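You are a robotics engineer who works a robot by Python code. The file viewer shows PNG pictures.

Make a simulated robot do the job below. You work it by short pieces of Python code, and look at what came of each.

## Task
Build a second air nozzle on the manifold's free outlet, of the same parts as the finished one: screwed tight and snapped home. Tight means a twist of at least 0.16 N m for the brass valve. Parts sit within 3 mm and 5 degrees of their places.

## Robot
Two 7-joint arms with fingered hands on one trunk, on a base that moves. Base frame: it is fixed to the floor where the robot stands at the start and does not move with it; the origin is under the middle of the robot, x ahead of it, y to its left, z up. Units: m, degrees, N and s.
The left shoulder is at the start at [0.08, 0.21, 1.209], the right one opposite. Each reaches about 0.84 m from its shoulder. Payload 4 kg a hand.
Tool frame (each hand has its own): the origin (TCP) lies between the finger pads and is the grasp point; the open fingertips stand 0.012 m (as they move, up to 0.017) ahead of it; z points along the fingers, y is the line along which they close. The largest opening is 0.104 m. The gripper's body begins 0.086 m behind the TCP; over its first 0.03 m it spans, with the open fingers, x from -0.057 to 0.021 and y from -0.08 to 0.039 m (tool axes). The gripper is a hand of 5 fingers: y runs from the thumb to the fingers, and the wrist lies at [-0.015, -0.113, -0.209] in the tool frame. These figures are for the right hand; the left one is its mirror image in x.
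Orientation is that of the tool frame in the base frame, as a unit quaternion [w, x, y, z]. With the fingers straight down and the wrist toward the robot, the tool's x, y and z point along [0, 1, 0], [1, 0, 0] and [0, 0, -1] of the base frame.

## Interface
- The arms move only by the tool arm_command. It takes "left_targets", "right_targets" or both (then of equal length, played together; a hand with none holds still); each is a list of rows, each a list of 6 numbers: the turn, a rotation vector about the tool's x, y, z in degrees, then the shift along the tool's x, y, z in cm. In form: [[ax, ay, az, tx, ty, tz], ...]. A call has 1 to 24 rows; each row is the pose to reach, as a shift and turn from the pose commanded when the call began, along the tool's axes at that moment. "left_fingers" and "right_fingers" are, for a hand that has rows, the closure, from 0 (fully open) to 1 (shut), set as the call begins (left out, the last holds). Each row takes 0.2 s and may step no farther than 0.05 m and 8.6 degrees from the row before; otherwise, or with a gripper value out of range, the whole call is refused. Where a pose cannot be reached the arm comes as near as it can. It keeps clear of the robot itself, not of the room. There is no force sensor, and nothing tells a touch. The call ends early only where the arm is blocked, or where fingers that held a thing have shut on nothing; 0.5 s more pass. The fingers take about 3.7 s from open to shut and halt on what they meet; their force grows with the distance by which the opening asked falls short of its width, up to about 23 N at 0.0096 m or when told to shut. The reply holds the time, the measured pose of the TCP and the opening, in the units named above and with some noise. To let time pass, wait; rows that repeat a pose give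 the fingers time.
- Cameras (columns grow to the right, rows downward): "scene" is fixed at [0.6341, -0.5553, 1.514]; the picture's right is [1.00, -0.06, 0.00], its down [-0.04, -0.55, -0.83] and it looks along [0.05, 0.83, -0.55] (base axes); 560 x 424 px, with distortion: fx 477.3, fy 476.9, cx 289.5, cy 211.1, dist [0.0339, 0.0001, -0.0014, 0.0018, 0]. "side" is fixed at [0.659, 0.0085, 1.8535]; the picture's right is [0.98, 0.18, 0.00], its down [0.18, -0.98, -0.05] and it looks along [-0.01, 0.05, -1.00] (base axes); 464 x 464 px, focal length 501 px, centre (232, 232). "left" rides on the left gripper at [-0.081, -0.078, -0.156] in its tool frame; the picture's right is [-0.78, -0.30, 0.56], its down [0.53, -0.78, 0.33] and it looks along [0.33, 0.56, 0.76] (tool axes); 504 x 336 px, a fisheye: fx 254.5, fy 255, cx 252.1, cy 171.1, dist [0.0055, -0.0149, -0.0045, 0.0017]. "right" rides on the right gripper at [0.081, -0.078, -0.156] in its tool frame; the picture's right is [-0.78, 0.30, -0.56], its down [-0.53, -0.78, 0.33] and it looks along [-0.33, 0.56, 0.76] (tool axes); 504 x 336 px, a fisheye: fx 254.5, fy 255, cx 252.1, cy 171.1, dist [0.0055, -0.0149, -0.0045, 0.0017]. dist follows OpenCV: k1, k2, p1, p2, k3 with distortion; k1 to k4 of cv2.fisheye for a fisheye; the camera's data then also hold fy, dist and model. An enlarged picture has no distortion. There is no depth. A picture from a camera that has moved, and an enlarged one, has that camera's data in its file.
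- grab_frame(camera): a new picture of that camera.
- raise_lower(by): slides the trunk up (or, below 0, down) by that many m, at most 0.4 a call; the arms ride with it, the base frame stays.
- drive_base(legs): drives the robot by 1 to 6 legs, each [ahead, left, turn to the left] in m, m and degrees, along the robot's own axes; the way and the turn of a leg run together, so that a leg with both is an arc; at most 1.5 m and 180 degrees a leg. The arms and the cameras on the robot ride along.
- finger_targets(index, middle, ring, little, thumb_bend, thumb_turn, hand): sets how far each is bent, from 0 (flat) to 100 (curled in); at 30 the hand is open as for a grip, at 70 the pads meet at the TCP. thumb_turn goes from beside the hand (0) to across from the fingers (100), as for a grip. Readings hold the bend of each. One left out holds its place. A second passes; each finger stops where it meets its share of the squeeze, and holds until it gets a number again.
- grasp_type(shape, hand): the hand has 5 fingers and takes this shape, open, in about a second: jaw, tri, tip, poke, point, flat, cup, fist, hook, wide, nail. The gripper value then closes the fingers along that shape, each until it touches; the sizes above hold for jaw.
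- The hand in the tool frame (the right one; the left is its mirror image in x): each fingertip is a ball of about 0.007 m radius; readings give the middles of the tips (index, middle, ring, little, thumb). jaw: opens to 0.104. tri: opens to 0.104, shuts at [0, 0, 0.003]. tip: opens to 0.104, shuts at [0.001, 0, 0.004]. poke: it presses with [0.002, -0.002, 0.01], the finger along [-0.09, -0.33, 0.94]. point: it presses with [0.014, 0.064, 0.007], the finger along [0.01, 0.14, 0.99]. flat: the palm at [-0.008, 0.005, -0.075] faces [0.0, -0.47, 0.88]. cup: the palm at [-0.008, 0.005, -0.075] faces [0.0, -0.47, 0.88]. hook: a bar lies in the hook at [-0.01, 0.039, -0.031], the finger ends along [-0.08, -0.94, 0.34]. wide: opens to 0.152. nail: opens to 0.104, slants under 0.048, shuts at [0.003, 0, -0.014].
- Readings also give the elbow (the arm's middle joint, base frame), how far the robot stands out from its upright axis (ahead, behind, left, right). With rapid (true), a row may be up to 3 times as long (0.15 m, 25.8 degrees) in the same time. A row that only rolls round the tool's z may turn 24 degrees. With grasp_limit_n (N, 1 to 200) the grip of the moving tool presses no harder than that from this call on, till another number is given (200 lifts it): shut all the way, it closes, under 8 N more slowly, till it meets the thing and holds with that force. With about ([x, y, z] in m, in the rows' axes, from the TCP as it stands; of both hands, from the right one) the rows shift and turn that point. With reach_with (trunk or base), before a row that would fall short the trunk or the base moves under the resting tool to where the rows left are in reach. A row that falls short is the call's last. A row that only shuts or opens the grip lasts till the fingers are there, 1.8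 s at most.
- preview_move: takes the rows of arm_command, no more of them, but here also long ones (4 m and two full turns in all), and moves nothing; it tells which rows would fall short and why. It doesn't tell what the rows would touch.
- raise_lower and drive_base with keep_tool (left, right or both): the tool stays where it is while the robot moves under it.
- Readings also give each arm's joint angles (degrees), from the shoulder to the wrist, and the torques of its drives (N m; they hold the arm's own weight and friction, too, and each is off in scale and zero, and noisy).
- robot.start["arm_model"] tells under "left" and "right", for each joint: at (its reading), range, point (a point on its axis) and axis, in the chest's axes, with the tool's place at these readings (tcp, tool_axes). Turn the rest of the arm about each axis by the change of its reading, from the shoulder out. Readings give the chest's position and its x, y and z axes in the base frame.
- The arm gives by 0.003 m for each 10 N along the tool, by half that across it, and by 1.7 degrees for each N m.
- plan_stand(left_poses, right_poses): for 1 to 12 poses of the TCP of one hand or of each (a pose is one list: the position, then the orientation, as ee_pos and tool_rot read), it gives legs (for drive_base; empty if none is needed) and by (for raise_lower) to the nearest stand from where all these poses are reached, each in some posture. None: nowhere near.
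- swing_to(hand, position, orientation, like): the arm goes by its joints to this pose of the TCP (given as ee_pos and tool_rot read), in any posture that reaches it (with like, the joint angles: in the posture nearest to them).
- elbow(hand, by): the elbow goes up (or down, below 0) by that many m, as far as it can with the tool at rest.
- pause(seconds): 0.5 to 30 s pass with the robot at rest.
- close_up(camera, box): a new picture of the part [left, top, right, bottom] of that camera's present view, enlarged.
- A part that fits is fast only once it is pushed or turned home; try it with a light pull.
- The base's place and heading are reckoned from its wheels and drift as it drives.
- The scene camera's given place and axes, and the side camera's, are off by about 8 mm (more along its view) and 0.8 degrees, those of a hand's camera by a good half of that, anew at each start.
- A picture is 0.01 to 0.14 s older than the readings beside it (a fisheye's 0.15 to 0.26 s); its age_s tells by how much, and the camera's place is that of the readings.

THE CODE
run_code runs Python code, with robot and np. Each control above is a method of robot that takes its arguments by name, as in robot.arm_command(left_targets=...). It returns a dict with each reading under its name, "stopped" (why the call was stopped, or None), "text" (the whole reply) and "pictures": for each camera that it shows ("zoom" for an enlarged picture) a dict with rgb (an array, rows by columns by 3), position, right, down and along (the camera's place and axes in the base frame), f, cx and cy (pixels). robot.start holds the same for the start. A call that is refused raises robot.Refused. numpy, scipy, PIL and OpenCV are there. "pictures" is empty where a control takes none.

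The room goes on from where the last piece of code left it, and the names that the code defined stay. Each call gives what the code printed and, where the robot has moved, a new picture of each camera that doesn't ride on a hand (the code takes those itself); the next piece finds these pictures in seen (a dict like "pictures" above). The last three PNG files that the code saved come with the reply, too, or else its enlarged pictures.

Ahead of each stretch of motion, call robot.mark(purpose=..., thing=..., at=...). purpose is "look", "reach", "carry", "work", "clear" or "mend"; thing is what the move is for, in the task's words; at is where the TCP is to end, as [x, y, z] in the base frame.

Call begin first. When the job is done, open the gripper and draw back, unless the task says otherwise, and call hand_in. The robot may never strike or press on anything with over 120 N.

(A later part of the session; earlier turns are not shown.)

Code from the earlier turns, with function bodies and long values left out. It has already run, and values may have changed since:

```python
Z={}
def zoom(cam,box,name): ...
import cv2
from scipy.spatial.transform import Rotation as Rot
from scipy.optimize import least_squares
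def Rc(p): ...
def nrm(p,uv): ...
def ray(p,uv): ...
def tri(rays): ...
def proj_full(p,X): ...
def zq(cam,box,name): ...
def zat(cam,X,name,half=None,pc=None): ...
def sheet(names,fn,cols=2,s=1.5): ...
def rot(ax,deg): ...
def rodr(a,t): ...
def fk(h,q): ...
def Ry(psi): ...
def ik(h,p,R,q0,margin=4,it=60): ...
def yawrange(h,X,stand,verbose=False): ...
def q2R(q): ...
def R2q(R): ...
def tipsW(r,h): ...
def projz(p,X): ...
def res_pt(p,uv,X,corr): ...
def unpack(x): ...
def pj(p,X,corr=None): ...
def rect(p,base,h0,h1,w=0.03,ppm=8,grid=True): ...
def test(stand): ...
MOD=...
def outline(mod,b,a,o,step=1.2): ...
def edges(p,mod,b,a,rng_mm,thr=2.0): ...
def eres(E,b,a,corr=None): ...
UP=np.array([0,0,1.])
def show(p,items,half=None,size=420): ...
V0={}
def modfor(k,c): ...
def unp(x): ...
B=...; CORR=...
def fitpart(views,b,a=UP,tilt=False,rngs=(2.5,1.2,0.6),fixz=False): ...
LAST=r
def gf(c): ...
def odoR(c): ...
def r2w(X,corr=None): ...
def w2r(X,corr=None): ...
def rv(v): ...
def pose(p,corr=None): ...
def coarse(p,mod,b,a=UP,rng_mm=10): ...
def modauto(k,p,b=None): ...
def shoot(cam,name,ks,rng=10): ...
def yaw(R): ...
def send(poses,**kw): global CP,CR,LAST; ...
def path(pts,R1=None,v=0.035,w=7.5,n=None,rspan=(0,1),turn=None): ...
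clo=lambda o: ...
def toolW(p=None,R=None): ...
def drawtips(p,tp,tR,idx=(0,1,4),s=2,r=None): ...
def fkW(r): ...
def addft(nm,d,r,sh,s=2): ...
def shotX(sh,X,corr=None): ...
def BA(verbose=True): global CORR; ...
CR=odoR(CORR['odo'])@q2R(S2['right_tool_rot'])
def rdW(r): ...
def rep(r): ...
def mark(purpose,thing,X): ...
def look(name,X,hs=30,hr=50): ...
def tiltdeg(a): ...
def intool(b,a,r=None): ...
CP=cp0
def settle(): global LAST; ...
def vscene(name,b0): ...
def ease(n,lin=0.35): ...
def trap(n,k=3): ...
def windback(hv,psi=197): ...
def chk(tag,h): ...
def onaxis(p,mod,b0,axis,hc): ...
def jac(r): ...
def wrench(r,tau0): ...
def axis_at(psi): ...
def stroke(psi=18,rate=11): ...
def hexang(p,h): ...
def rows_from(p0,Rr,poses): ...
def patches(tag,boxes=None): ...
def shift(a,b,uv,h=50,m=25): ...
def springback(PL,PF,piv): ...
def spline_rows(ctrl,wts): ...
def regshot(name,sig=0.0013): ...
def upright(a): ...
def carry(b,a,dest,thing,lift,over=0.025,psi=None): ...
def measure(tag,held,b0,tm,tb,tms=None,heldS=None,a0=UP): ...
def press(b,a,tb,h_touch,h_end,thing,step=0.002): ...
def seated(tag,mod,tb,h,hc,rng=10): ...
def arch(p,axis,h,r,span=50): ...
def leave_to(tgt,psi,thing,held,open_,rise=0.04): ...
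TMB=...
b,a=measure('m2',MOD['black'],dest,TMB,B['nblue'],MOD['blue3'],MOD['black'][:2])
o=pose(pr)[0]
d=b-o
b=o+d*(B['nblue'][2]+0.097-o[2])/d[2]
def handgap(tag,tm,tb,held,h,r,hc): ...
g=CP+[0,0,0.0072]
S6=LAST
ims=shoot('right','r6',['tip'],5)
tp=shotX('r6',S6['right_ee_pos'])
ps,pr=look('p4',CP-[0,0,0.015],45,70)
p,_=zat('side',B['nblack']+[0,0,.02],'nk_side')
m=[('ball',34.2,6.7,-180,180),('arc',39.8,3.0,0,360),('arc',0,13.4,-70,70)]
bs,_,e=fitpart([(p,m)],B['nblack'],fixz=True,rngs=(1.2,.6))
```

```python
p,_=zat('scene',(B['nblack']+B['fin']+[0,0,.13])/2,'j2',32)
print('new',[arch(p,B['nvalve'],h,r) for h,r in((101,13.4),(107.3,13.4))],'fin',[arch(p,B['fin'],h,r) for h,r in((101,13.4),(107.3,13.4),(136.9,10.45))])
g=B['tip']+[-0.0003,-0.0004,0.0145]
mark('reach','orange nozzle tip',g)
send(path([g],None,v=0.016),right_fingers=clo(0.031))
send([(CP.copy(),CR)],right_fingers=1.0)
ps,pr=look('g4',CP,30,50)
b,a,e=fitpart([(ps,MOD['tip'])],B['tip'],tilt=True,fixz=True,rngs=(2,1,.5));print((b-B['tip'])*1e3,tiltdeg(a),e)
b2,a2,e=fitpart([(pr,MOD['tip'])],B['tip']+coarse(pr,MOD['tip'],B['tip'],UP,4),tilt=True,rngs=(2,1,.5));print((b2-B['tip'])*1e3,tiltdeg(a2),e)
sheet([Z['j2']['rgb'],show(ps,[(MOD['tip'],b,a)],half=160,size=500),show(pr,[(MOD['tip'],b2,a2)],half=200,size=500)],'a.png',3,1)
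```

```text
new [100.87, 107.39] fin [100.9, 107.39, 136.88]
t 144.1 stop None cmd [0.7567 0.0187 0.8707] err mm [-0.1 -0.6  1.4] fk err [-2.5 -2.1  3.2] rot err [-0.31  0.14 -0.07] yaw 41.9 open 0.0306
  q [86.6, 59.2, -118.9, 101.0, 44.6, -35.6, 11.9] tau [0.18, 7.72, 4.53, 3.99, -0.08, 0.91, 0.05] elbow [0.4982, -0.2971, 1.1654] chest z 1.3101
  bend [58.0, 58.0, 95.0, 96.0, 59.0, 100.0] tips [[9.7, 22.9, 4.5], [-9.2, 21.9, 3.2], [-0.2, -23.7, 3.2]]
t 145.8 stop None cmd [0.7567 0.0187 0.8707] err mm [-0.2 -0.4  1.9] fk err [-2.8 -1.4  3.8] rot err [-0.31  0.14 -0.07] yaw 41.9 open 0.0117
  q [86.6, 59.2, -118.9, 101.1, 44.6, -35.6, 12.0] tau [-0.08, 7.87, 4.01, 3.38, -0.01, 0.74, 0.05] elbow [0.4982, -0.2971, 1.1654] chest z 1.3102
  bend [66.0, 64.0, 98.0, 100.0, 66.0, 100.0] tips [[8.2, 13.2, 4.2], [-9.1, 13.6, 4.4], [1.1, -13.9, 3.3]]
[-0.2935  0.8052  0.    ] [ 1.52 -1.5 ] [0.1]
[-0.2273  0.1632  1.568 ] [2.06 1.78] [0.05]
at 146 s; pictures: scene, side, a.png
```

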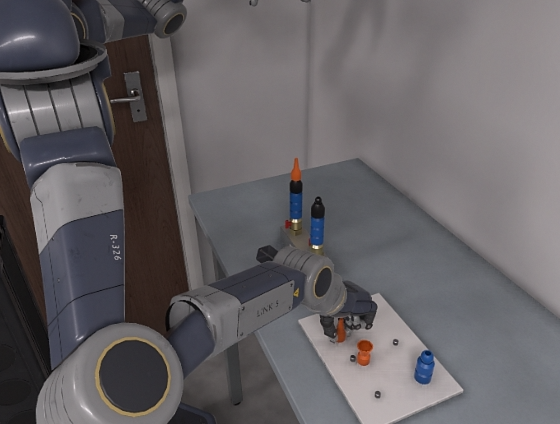

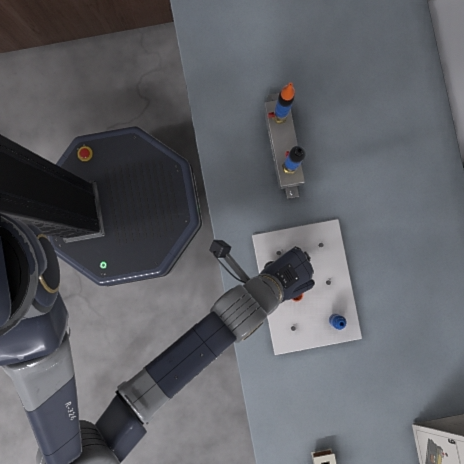

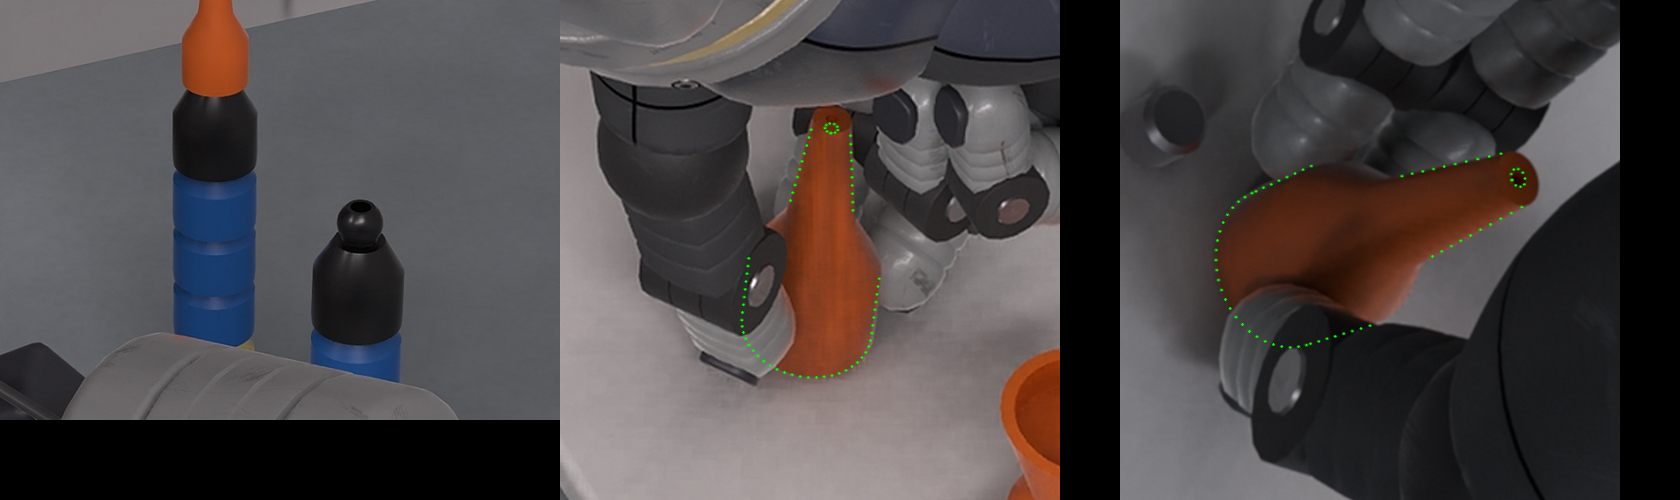

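```python
dest=B['nblack']+[0,0,0.0398+0.018]
b=B['tip']+[-0.0003,0.0004,0.0004]
carry(b,a2,dest,'orange nozzle tip',0.22,0.035,psi=30);settle()
TMK=[('arc',0,13.4,-75,75),('cyl',-20,13.4,17,13.4),('arc',-6.2,13.4,-70,70),('arc',28.5,7.4,-70,70)]
b,a=measure('m3',MOD['tip'],dest,TMK,B['nblack'],MOD['black'],MOD['tip'][:3])
```

```text
t 149.5 stop None cmd [0.7353 0.2084 1.0635] err mm [-1.   0.1  1.7] fk err [-3.7 -2.8  3. ] rot err [-0.06  0.2   0.19] yaw 30.2 open 0.0095
  q [39.1, 76.7, -90.6, 115.2, 41.3, -79.0, 67.7] tau [0.22, 9.76, 4.74, 1.49, -0.72, 0.41, 0.0] elbow [0.6813, -0.1601, 1.2383] chest z 1.3082
  bend [68.0, 63.0, 100.0, 100.0, 67.0, 100.0] tips [[10.1, 9.9, 2.7], [-11.0, 15.1, 4.2], [0.3, -12.1, 2.4]]
t 150.0 stop None cmd [0.7353 0.2084 1.0635] err mm [-1.  -0.1  1.9] fk err [-3.3 -3.4  3. ] rot err [-0.06  0.2   0.19] yaw 30.2 open 0.0108
  q [39.2, 76.7, -90.6, 115.2, 41.3, -79.0, 67.7] tau [-0.12, 10.06, 5.01, 0.8, -0.71, 0.33, 0.05] elbow [0.6787, -0.158, 1.2386] chest z 1.3082
  bend [69.0, 64.0, 100.0, 100.0, 67.0, 100.0] tips [[9.2, 8.7, 2.6], [-10.6, 15.2, 3.4], [0.4, -10.5, 2.3]]
hand shot shift [-1.5863  2.6854 -1.7638] [0.16]
scene target off [ 0.0041 -0.3898  0.    ] [0.4]
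hand only [-0.3677 -1.3018 59.8734] [-1.54  0.27] [0.1]
scene only [-6.0101 -8.7311 54.4875] [12.97 14.53] [0.14]
BOTH [ 3.1165 -2.4284 51.5099] [ 4.49 -1.04] [0.34, 0.91]
at 150 s; pictures: scene, side, a.png
```

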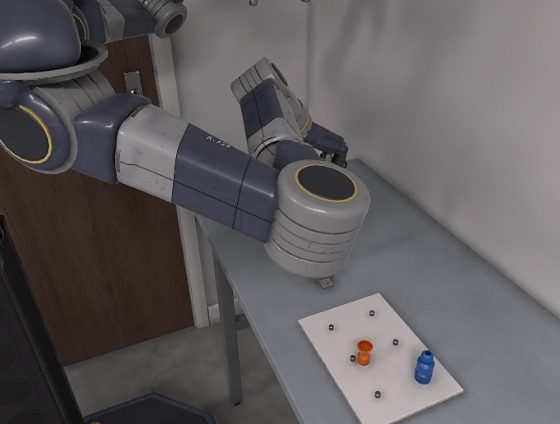

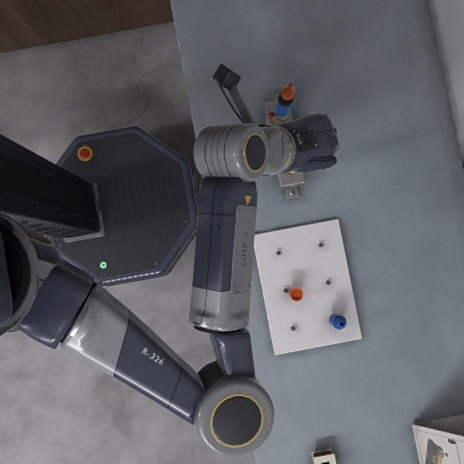

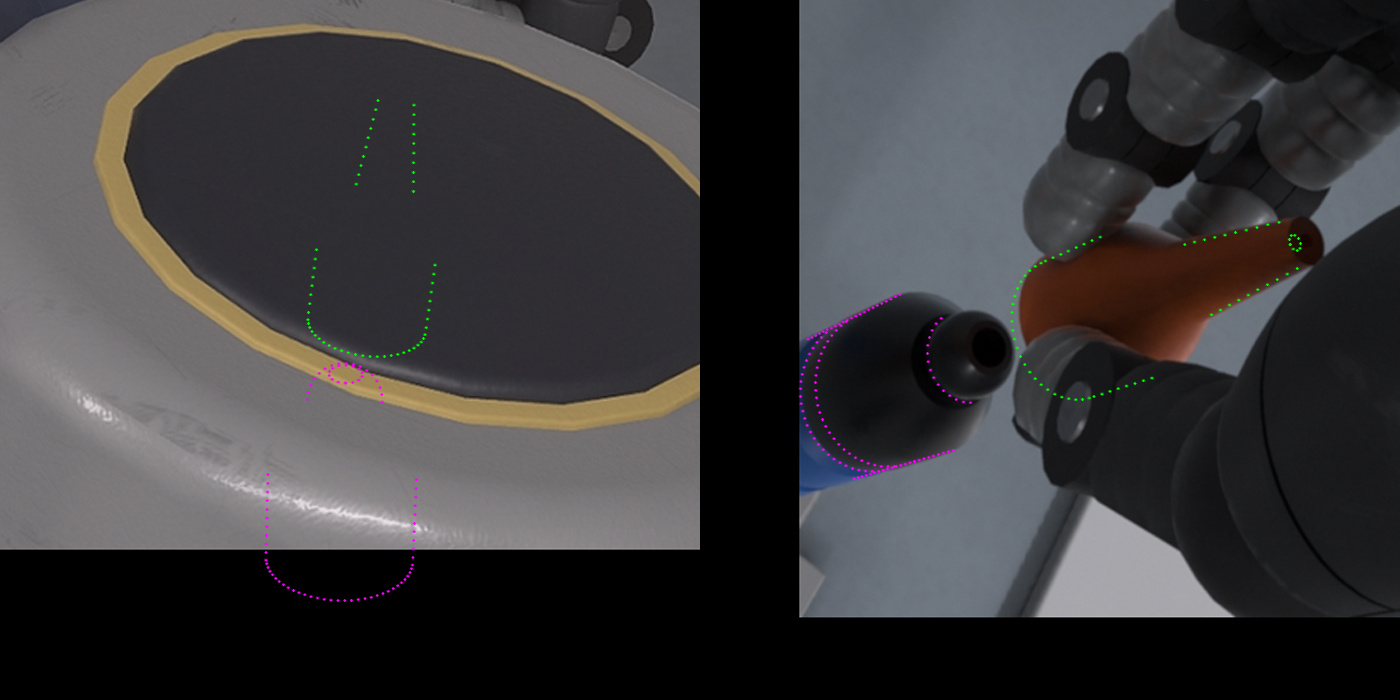

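```python
TMK=MOD['black']+[('ball',34.2,6.7,90,270),('cyl',-45,13.4,-7,13.4),('arc',-6.3,13.4,-70,70),('arc',-27.4,13.4,-70,70)]
def handonly(tag,held,b0,tm,tb):
    ps,pr=look(tag,b0-[0,0,0.005],32,62);CORR[tag]=np.zeros(6);pr['shot']=tag
    dl=coarse(pr,tm,tb,UP,4);bt,_,e=fitpart([(pr,tm)],tb+dl,fixz=True,rngs=(1.2,.6));CORR[tag][:3]=tb-bt;print('shot',(tb-bt)*1e3,e)
    bh,ah,e=fitpart([(pr,held)],b0+coarse(pr,held,b0,UP,8),UP,tilt=True,rngs=(2,1,.5));print('hand only',(bh-tb)*1e3,tiltdeg(ah),e)
    o=pose(pr)[0];d=bh-o;bz=o+d*(b0[2]-o[2])/d[2]
    bz,az,e=fitpart([(pr,held)],bz,ah,tilt=True,fixz=True,rngs=(.6,));print('fixed z',(bz-tb)*1e3,tiltdeg(az),e,'in tool',CR.T@(bz+az*.011-CP)*1e3)
    sheet([show(pr,[(held,bz,az),(tm,tb,UP)],half=230,size=900)],'a.png',1,1)
    return bz,az
HT=[('arc',0,10.45,-60,60),('cyl',1,10.45,14,10.45),('cyl',28,5.0,45,3.1),('arc',46.4,1.0,0,360),('arc',46.4,3.0,100,260)]
bz,az=handonly('m4',HT,dest,TMK,B['nblack'])
T=np.array(LAST['right_fingertips'])[[0,1,4],:2];c=least_squares(lambda x:np.linalg.norm(T-x[:2],axis=1)-x[2],[0,0,.015]).x;print('centre from fingertips',c*1e3,(CP+CR@np.r_[c[:2],0.003]-B['nblack'])*1e3)
```

```text
shot [0.1165 2.2225 0.2689] [0.07]
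hand only [ 5.4447 -2.2154 55.3675] [ 3.86 -2.29] [0.06]
fixed z [ 3.998  -1.8419 57.8   ] [ 2.58 -1.84] [0.06] in tool [-3.5633  3.8454  3.2657]
centre from fingertips [-3.6474  2.9717 14.0666] [ 3.7673 -2.7101 69.0073]
at 150 s; pictures: a.png
```

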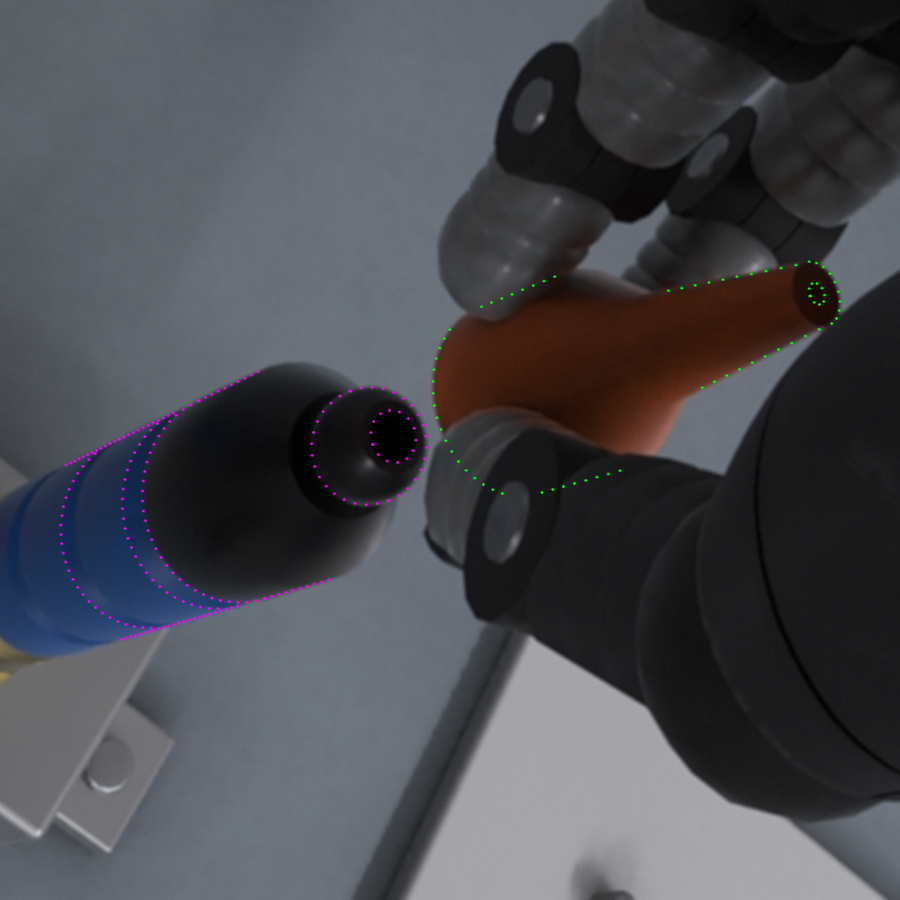

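```python
b=B['nblack']+np.array([4.4,-2.3,57.3])/1e3;a=np.array([np.radians(3.0),np.radians(-2.0),1])
D=upright(a);R1=D@CR;off=D@(CP-b);p2=B['nblack']+[0,0,0.0302]+off;c0=CP.copy();r0=CR.copy();v=Rot.from_matrix(D).as_rotvec()
poses=[(np.r_[c0[:2]+(p2-c0)[:2]*l,c0[2]+(p2-c0)[2]*f],rv(v*l)@r0) for l,f in((.55,.17),(1,.42),(1,.62),(1,.78),(1,.91),(1,1))]
mark('carry','orange nozzle tip',p2)
send(poses,grasp_limit_n=12)
TMK2=[('arc',0,13.4,-80,80),('cyl',-45,13.4,17,13.4),('arc',-6.3,13.4,-70,70),('arc',-27.4,13.4,-70,70)]
bz,az=handonly('m5',HT,B['nblack']+[0,0,.0304],TMK2,B['nblack'])
```

```text
t 151.7 stop None cmd [0.7301 0.2112 1.0361] err mm [ 0.5 -0.5  3.8] fk err [-2.1 -1.9  4.4] rot err [-0.28 -0.16  0.3 ] yaw 30.5 open 0.0124
  q [36.6, 74.9, -96.5, 115.0, 33.2, -79.6, 71.7] tau [-0.19, 8.42, 3.78, 0.85, -0.44, 0.18, 0.03] elbow [0.6844, -0.1465, 1.2321] chest z 1.3074
  bend [68.0, 64.0, 100.0, 100.0, 66.0, 100.0] tips [[9.3, 11.3, 2.7], [-10.2, 16.1, 4.1], [-0.6, -12.5, 3.1]]
shot [1.6609 1.6694 1.3438] [0.14]
hand only [ 1.6281 -0.0628 30.7709] [0.16 0.03] [0.06]
fixed z [ 1.8937 -0.0906 30.4   ] [ 0.33 -0.09] [0.08] in tool [-5.3073  5.6422  3.7646]
at 152 s; pictures: scene, side, a.png
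```

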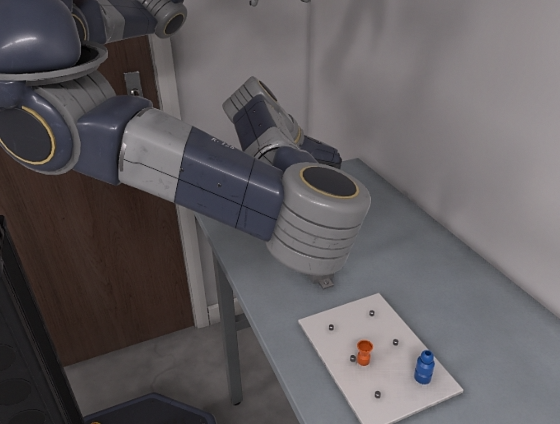

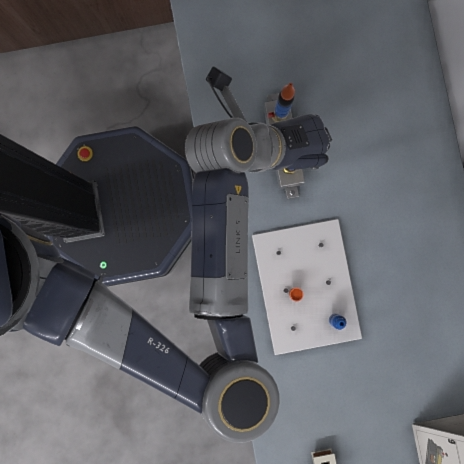

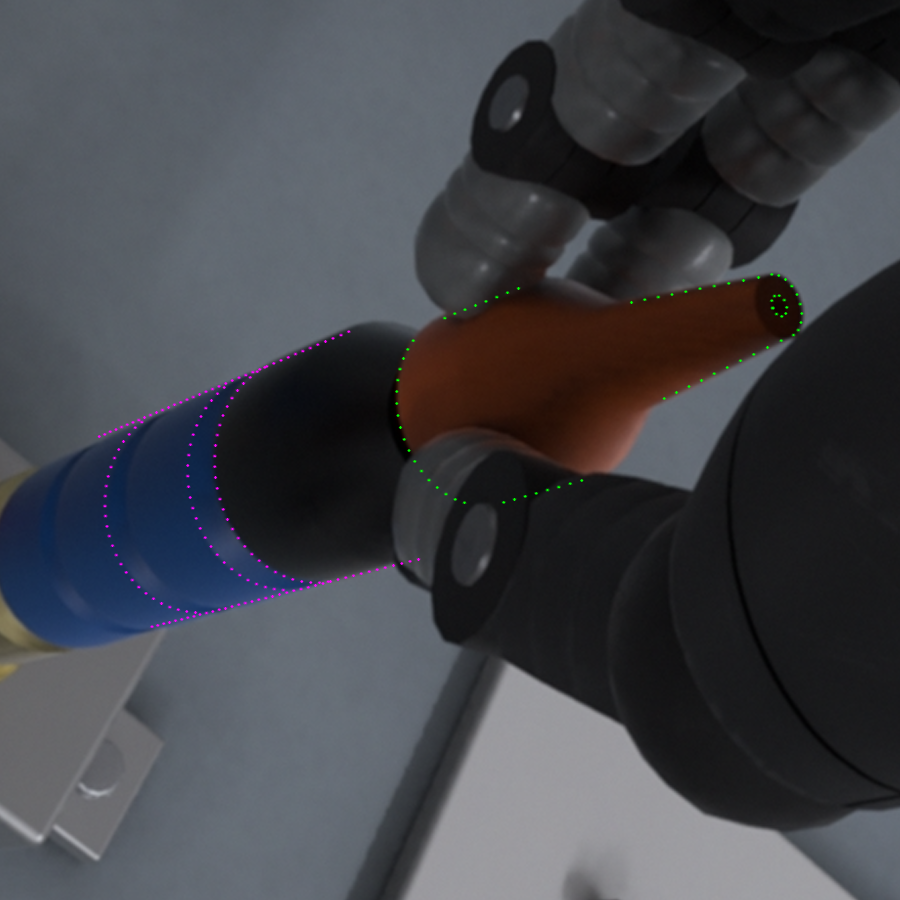

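```python
g=CP-[0,0,0.0055];mark('work','orange nozzle tip',g)
send([(CP-[0,0,z],CR) for z in(.001,.0025,.004,.0055)],grasp_limit_n=19);settle()
ps,pr=handgap('t1',TMK2,B['nblack'],HT,29.5,10.45,0.02)
```

```text
t 153.0 stop None cmd [0.7301 0.2112 1.0306] err mm [ 1.1 -0.1  6.1] fk err [-1.6 -1.8  6.3] rot err [-0.03 -0.44  0.06] yaw 30.3 open 0.0114
  q [36.7, 74.3, -97.0, 114.7, 32.4, -79.2, 71.8] tau [-1.35, 6.18, 1.27, 1.67, 0.89, 0.16, 0.08] elbow [0.683, -0.146, 1.2325] chest z 1.3075
  bend [69.0, 64.0, 100.0, 100.0, 66.0, 100.0] tips [[8.5, 10.0, 2.8], [-6.7, 14.7, 3.9], [-0.6, -12.5, 3.1]]
t 153.5 stop None cmd [0.7301 0.2112 1.0306] err mm [1.2 0.1 6. ] fk err [-1.3 -2.   6.4] rot err [-0.07 -0.28  0.16] yaw 30.4 open 0.0113
  q [36.8, 74.3, -97.0, 114.7, 32.4, -79.1, 71.7] tau [-0.71, 6.64, 1.6, 1.05, 0.81, 0.16, 0.01] elbow [0.683, -0.146, 1.2325] chest z 1.3075
  bend [69.0, 64.0, 100.0, 100.0, 66.0, 100.0] tips [[8.5, 10.0, 2.8], [-6.7, 14.7, 3.9], [-0.6, -12.5, 3.1]]
shot [1.17 1.4  1.16] [0.07] held base rel [ 0.75  2.62 25.91] [-2.45  2.68] [0.11] rim 25.39
at 153 s; pictures: scene, side, a.png
```

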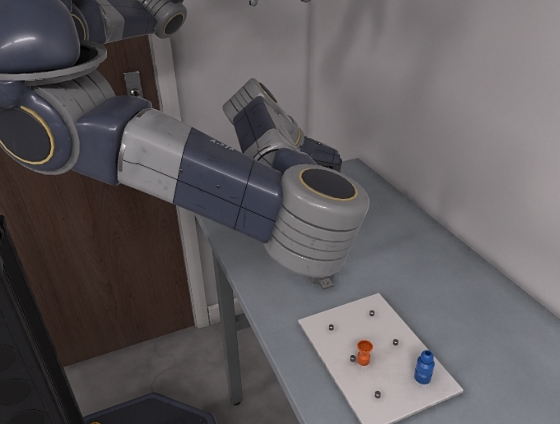

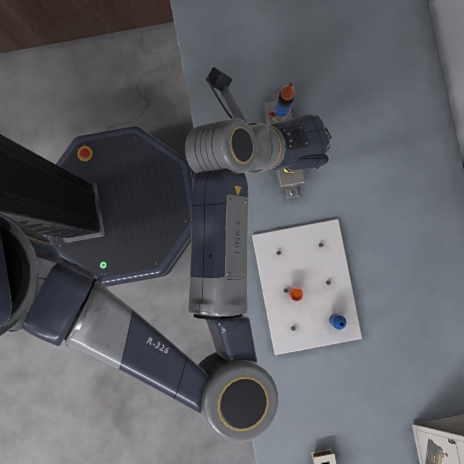

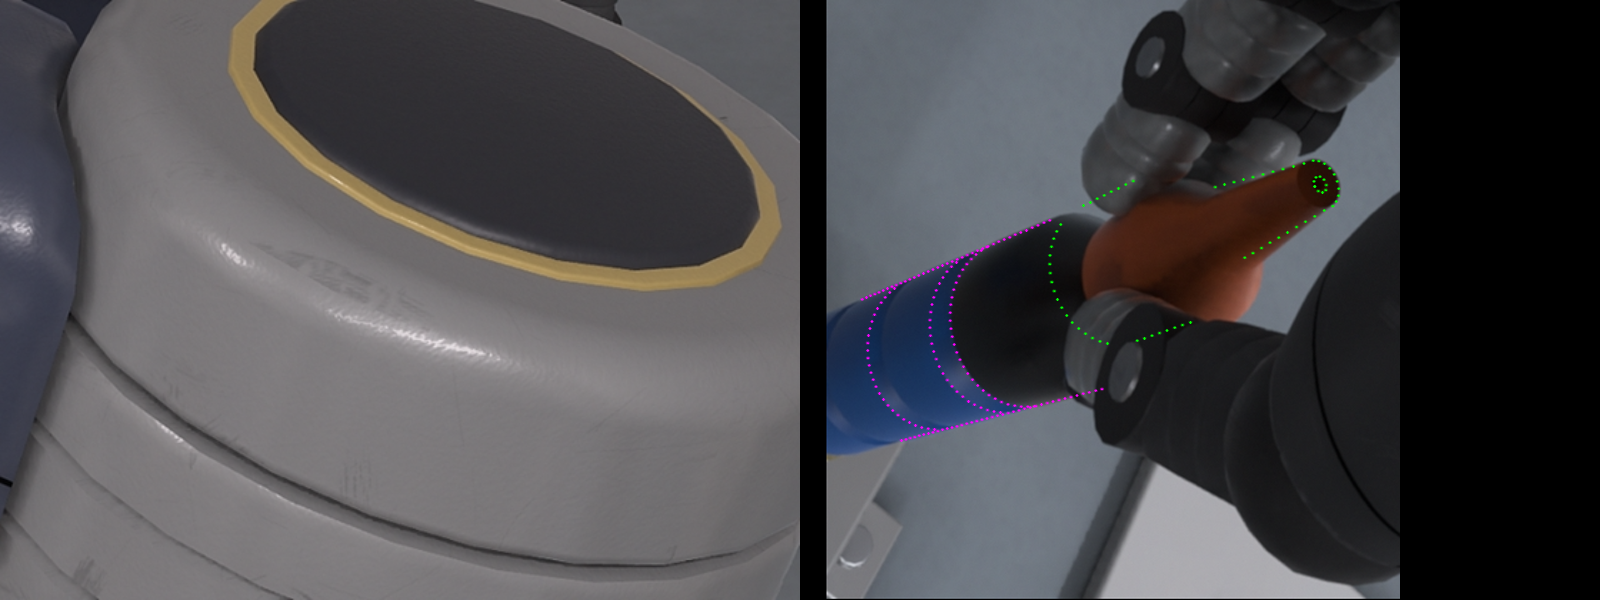

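```python
def fitsearch(pr,held,b0,rng=9):
    out=[]
    for tx in(-14,-7,0,7):
        for ty in(-7,0,7,14):
            a0=np.array([np.tan(np.radians(tx)),np.tan(np.radians(ty)),1])
            b,a,e=fitpart([(pr,held)],b0+coarse(pr,held,b0,a0,rng),a0,tilt=True,rngs=(2,1,.5))
            E=edges(pr,held,b,a,.5);out.append((int((np.abs(eres(E,b,a))<0.15).sum()),b,a,e))
    out.sort(key=lambda x:-x[0]);return out
out=fitsearch(pr,HT,B['nblack']+[0,0,.031])
for n,b,a,e in out[:5]:print(n,(b-B['nblack'])*1e3,tiltdeg(a),e,'socket centre',(b+a*0.0047-B['nblack'])*1e3)
n,b,a,e=out[0]
pl=gf('left');pl['ep']=1;o,R=pose(pl);X=B['nblack']+[0,0,.04];p,_=zat('left',pl['position']+pl['R']@(R.T@(X-o)),'lt',30)
sheet([show(pr,[(HT,b,a),(TMK2,B['nblack'],UP)],half=200,size=800),cv2.resize(p['rgb'],(800,800))],'a.png',2,1)
print((pose(pr)[0]-B['nblack'])*1e3)
```

```text
48 [ 1.5571 -0.5645 31.1307] [-8.09  8.3 ] [0.06] socket centre [ 0.907   0.1028 35.7375]
42 [-5.0409 -0.1426 33.8083] [-3.84  8.95] [0.06] socket centre [-5.3511  0.5814 38.4418]
34 [ 1.2205  1.8553 38.847 ] [-17.57   7.81] [0.11] socket centre [-0.1457  2.4625 43.3029]
34 [-11.4617   0.4772  35.7337] [1.49 8.99] [0.09] socket centre [-11.3409   1.2052  40.3754]
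33 [ 9.416   1.4207 32.1338] [-7.75 14.78] [0.12] socket centre [ 8.8058  2.585  36.6462]
[-125.6151   38.6738  186.7161]
at 153 s; pictures: a.png
```

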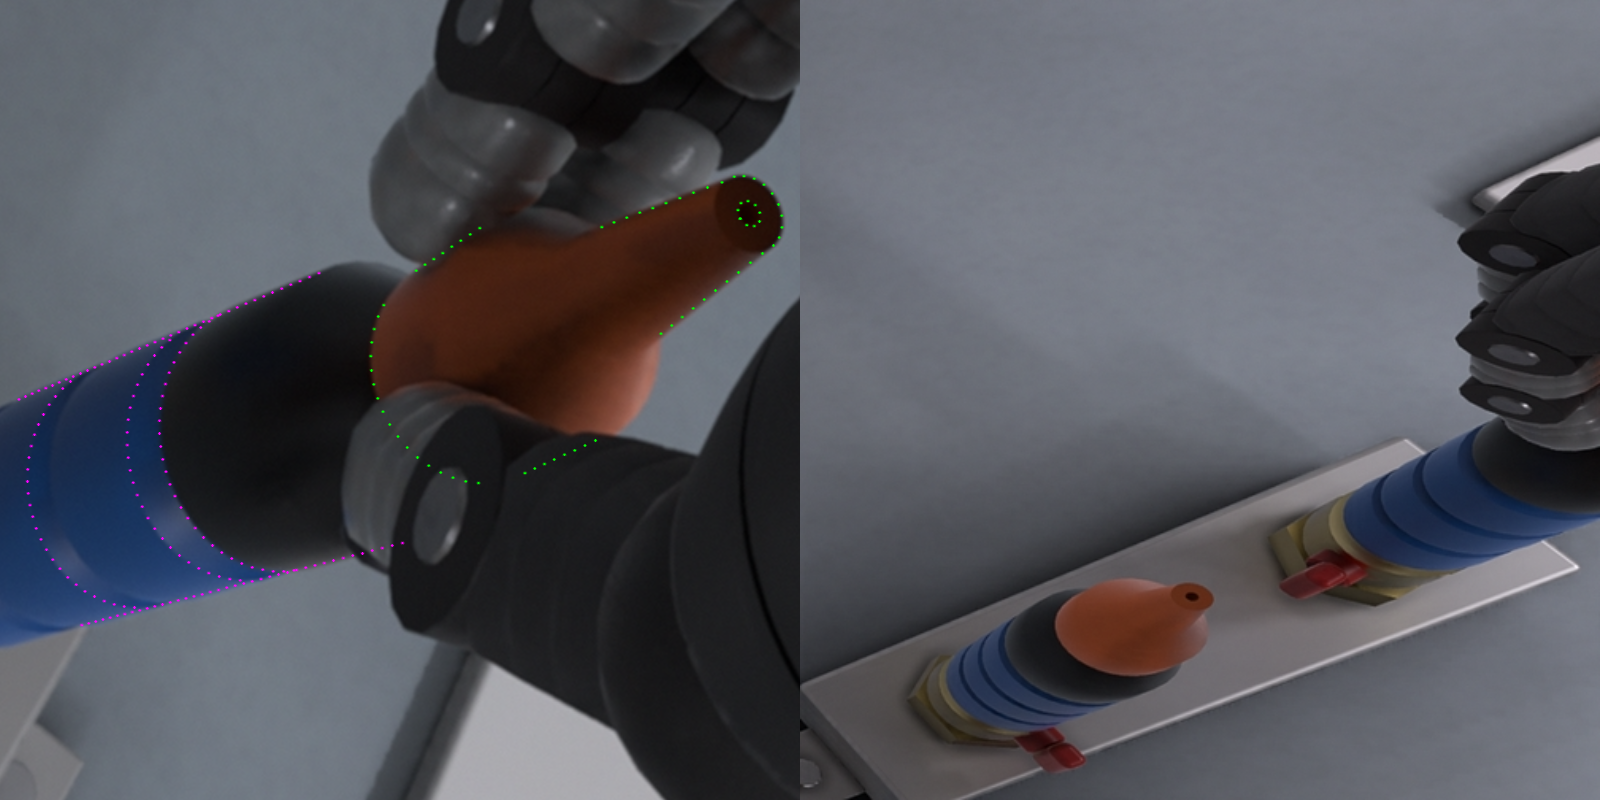

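```python
g=CP+[0,0,0.0042];mark('mend','orange nozzle tip',g)
send([(CP+[0,0,z],CR) for z in(.0022,.0042)],grasp_limit_n=14);settle()
def tippose(tag,h=0.031):
    tb=B['nblack'];ps,pr=look(tag,tb+[0,0,0.033],32,58);CORR[tag]=np.zeros(6);pr['shot']=tag
    dl=coarse(pr,TMK2,tb,UP,4);bt,_,e=fitpart([(pr,TMK2)],tb+dl,fixz=True,rngs=(1.2,.6));CORR[tag][:3]=tb-bt;print('shot',(tb-bt)*1e3,e)
    out=fitsearch(pr,HT,tb+[0,0,h])
    for n,b,a,e in out[:2]:print(n,(b-tb)*1e3,tiltdeg(a),e,'socket centre',(b+a*0.0047-tb)*1e3)
    n,b,a,e=out[0]
    sheet([show(pr,[(HT,b,a),(TMK2,tb,UP)],half=210,size=700),ps['rgb']],'a.png',2,1)
    return b,a
b,a=tippose('t2')
```

```text
t 154.4 stop None cmd [0.7301 0.2112 1.0348] err mm [ 0.7 -0.7  0.8] fk err [-3.  -2.4  2.2] rot err [-0.19  0.19  0.05] yaw 30.3 open 0.012
  q [36.8, 74.4, -96.8, 114.9, 33.0, -79.4, 71.6] tau [0.14, 9.62, 4.67, 1.21, -0.74, 0.22, -0.01] elbow [0.683, -0.146, 1.2325] chest z 1.3073
  bend [68.0, 65.0, 100.0, 100.0, 66.0, 100.0] tips [[8.3, 10.5, 3.3], [-7.6, 13.4, 3.8], [1.3, -13.4, 2.6]]
t 154.9 stop None cmd [0.7301 0.2112 1.0348] err mm [ 0.8 -0.8  1. ] fk err [-2.9 -2.5  2.3] rot err [-0.09  0.13  0.05] yaw 30.3 open 0.0119
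  q [36.8, 74.4, -96.8, 114.9, 33.0, -79.4, 71.6] tau [-0.15, 9.5, 5.04, 1.16, -0.82, 0.25, 0.05] elbow [0.683, -0.146, 1.2325] chest z 1.3074
  bend [67.0, 65.0, 100.0, 100.0, 66.0, 100.0] tips [[9.7, 10.3, 2.9], [-9.3, 14.3, 4.2], [1.3, -13.4, 2.6]]
shot [0.654  1.8269 0.7047] [0.2]
49 [-1.2575  0.1611 29.6728] [-5.91  7.94] [0.06] socket centre [-1.7355  0.803  34.3041]
45 [-6.4611  0.6681 31.9239] [-2.56  8.25] [0.05] socket centre [-6.6686  1.3375 36.5714]
at 155 s; pictures: scene, side, a.png
```

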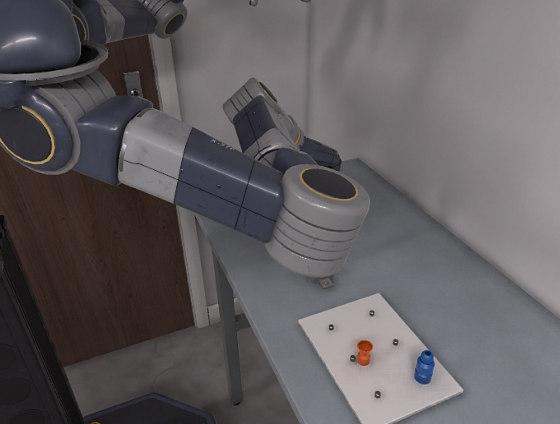

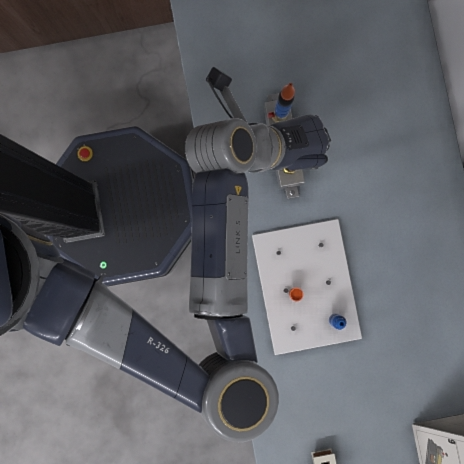

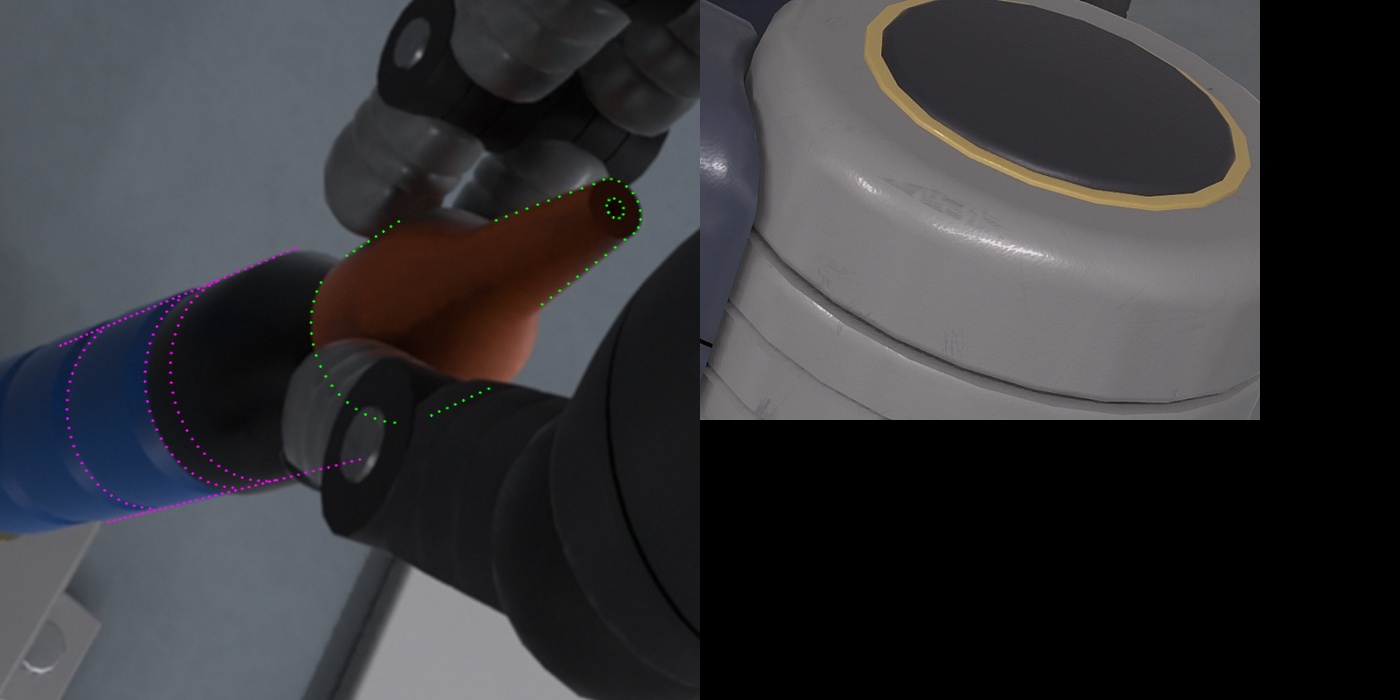

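```python
STK=[('arc',0,13.4,-80,80),('arc',0,13.4,-60,60),('cyl',-63,13.4,17,13.4),('arc',-64.8,13.4,-70,70),('arc',-27.4,13.4,-70,70)]
def tippose(tag,h=0.031):
    tb=B['nblack'];ps,pr=look(tag,tb+[0,0,0.027],32,66);CORR[tag]=np.zeros(6);pr['shot']=tag
    dl=coarse(pr,STK,tb,UP,6);bt,_,e=fitpart([(pr,STK)],tb+dl,fixz=True,rngs=(1.2,.6))
    b_,a_,e_=fitpart([(pr,STK)],bt,tilt=True,rngs=(1.2,.6));print('stack free fit',(b_-tb)*1e3,tiltdeg(a_),e_)
    bt,_,e=fitpart([(pr,STK[:3])],bt,fixz=True,rngs=(1.2,.6))
    CORR[tag][:3]=tb-bt;print('shot',(tb-bt)*1e3,e)
    out=fitsearch(pr,HT,tb+[0,0,h])
    for n,b,a,e in out[:2]:print(n,(b-tb)*1e3,tiltdeg(a),e,'socket centre',(b+a*0.0047-tb)*1e3)
    n,b,a,e=out[0]
    sheet([show(pr,[(HT,b,a),(STK,tb,UP)],half=210,size=800),ps['rgb']],'a.png',2,1)
    return b,a
b,a=tippose('t2')
```

```text
stack free fit [-2.4928 -1.4757 -3.9923] [ 0.67 -1.72] [0.1]
shot [2.6019 0.847  3.2194] [0.33]
47 [ 0.9448 -0.9016 31.8199] [-5.82  7.99] [0.07] socket centre [ 0.4747 -0.2554 36.4514]
44 [-4.0383 -0.5143 33.7777] [-2.37  8.31] [0.06] socket centre [-4.2307  0.1594 38.4252]
at 155 s; pictures: a.png
```

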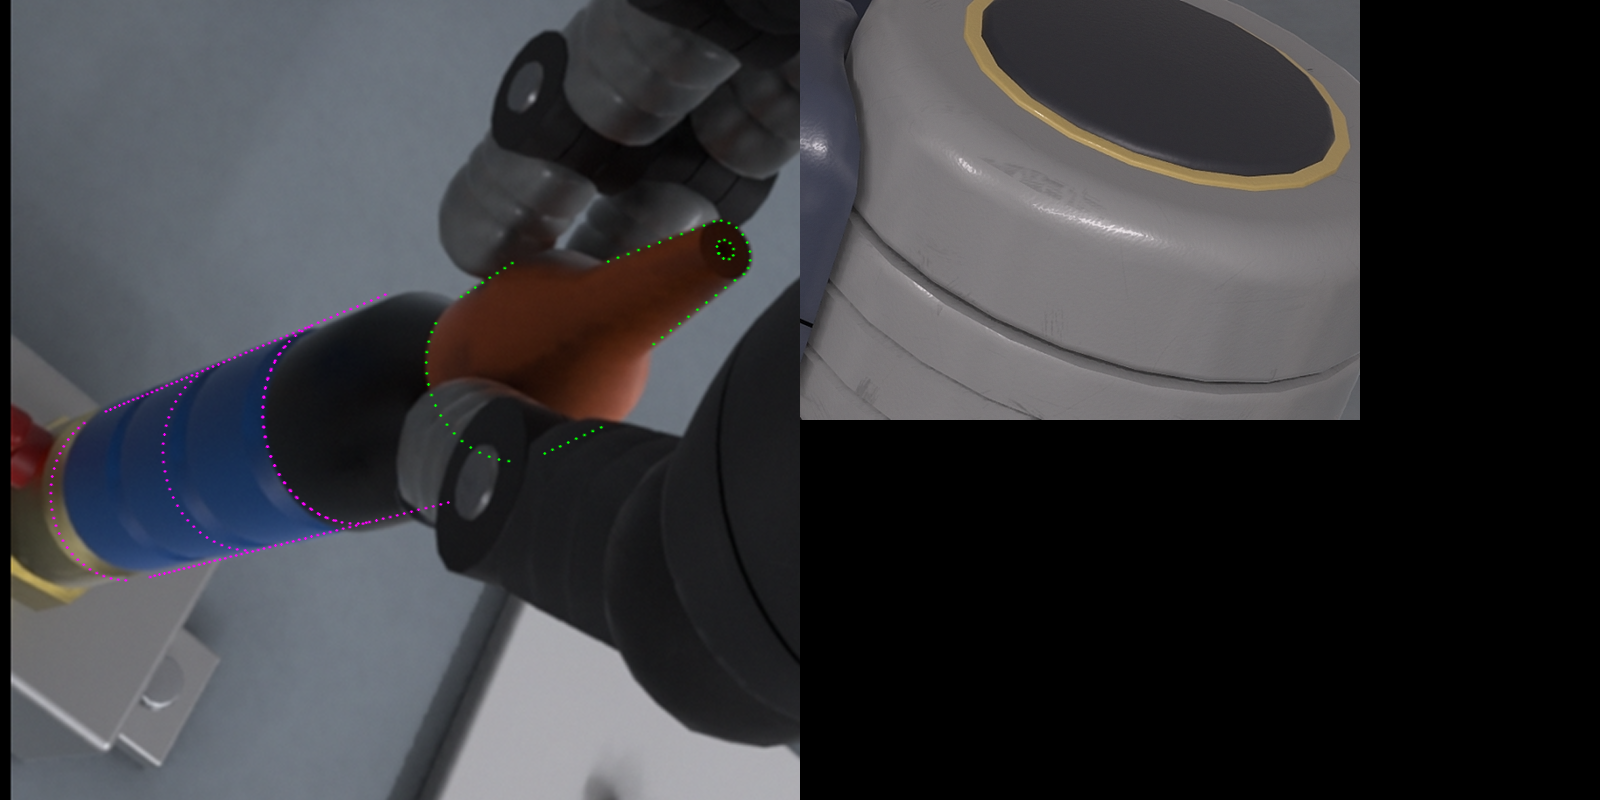

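```python
VAL=[('arc',34.3,13.4,-85,85),('cyl',15,13.4,33,13.4)]
HB=[('arc',0,13.4,-80,80),('cyl',1,13.4,58,13.4),('arc',16.3,13.4,-70,70),('arc',37.5,13.4,-70,70),('arc',58.5,13.4,-70,70)]
HK=[('arc',0,13.4,-85,85),('cyl',1,13.4,17,13.4)]
def hz(cam,X,name,h):
    pc=gf(cam);pc['ep']=1;o,R=pose(pc);p,_=zat(cam,pc['position']+pc['R']@(R.T@(X-o)),name,h);p['ep']=1;return p
def stack(tag):
    ims=[];vs=[]
    for cam,h in(('right',44),('left',24)):
        p=hz(cam,B['nvalve']+[0,0,0.085],tag+cam,h);CORR[tag+cam]=np.zeros(6);p['shot']=tag+cam
        m=VAL+[('arc',42.5,13.4,-80,80)]
        bt,_,e=fitpart([(p,m)],B['nvalve']+coarse(p,m,B['nvalve'],UP,3.5),fixz=True,rngs=(1,.5));CORR[tag+cam][:3]=B['nvalve']-bt;print(cam,'shot',(B['nvalve']-bt)*1e3,e);vs.append(p)
    res={}
    for k,m,hc in(('nblack',HK,0),):
        Es=[]
        for p in vs:
            bk,ak,e=fitpart([(p,m)],B[k]+coarse(p,m,B[k],UP,7),tilt=True,fixz=True,rngs=(1,.5));print(k,(bk-B[k])*1e3,tiltdeg(ak),e);Es.append(edges(p,m,bk,ak,.5))
        x=least_squares(lambda x:np.concatenate([eres(E,B[k]+np.r_[x[:2],0]/1e3,np.r_[x[2:]/50,1]) for E in Es]),np.zeros(4),loss='soft_l1',f_scale=.2).x
        bk=B[k]+np.r_[x[:2],0]/1e3;ak=np.r_[x[2:]/50,1];print('reducer',x[:2],tiltdeg(ak))
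    for p in vs:ims.append(show(p,[(VAL,B['nvalve'],UP),(HB,B['nblue'],UP),(HK,bk,ak)],half=250,size=800))
    sheet(ims,'b.png',2,1);return bk,ak
bk,ak=stack('st1')
```

```text
right shot [1.0403 0.4686 1.1403] [0.07]
left shot [2.4951 0.9448 1.912 ] [0.15]
nblack [-2.445  -1.1791 -2.0325] [4.21 0.43] [0.04]
nblack [-4.1148  6.5626  1.8758] [-7.99  5.9 ] [0.13]
reducer [-3.062   1.0174] [-5.89 -4.91]
at 155 s; pictures: b.png
```

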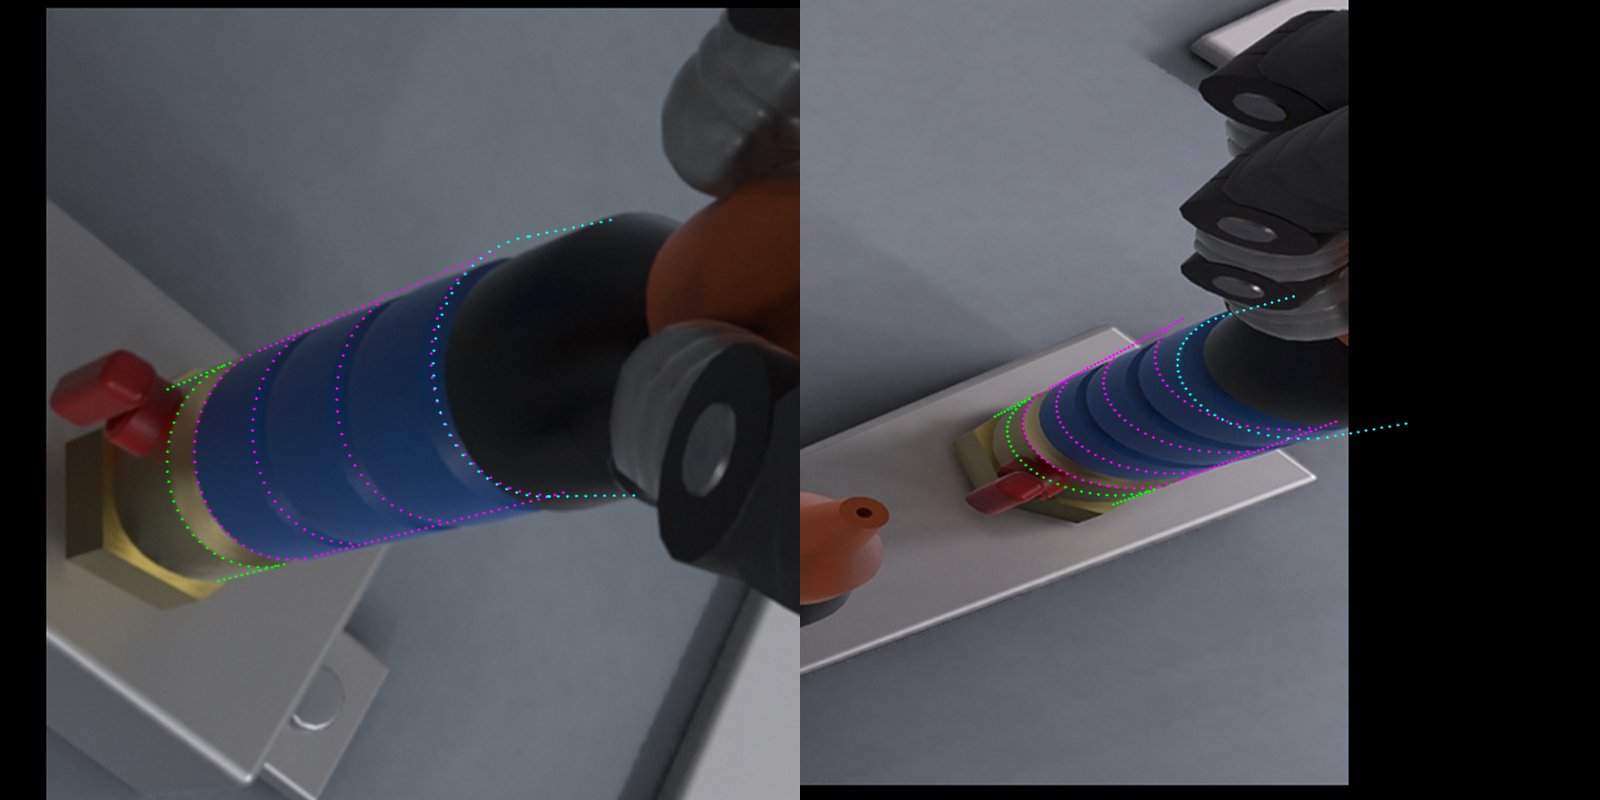

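```python
def bright(im,g=0.6): return (255*(im/255.)**g).astype(np.uint8)
p=hz('right',B['nblack']+[0,0,-0.01],'st2',36)
pl=hz('left',B['nblack']+[0,0,-0.02],'st2l',16)
sheet([bright(Z[n]['rgb']) for n in('m4r','t1r','t2r','st2','st2l','lt')],'a.png',3,1.15)
```

```text
at 155 s; pictures: a.png
```

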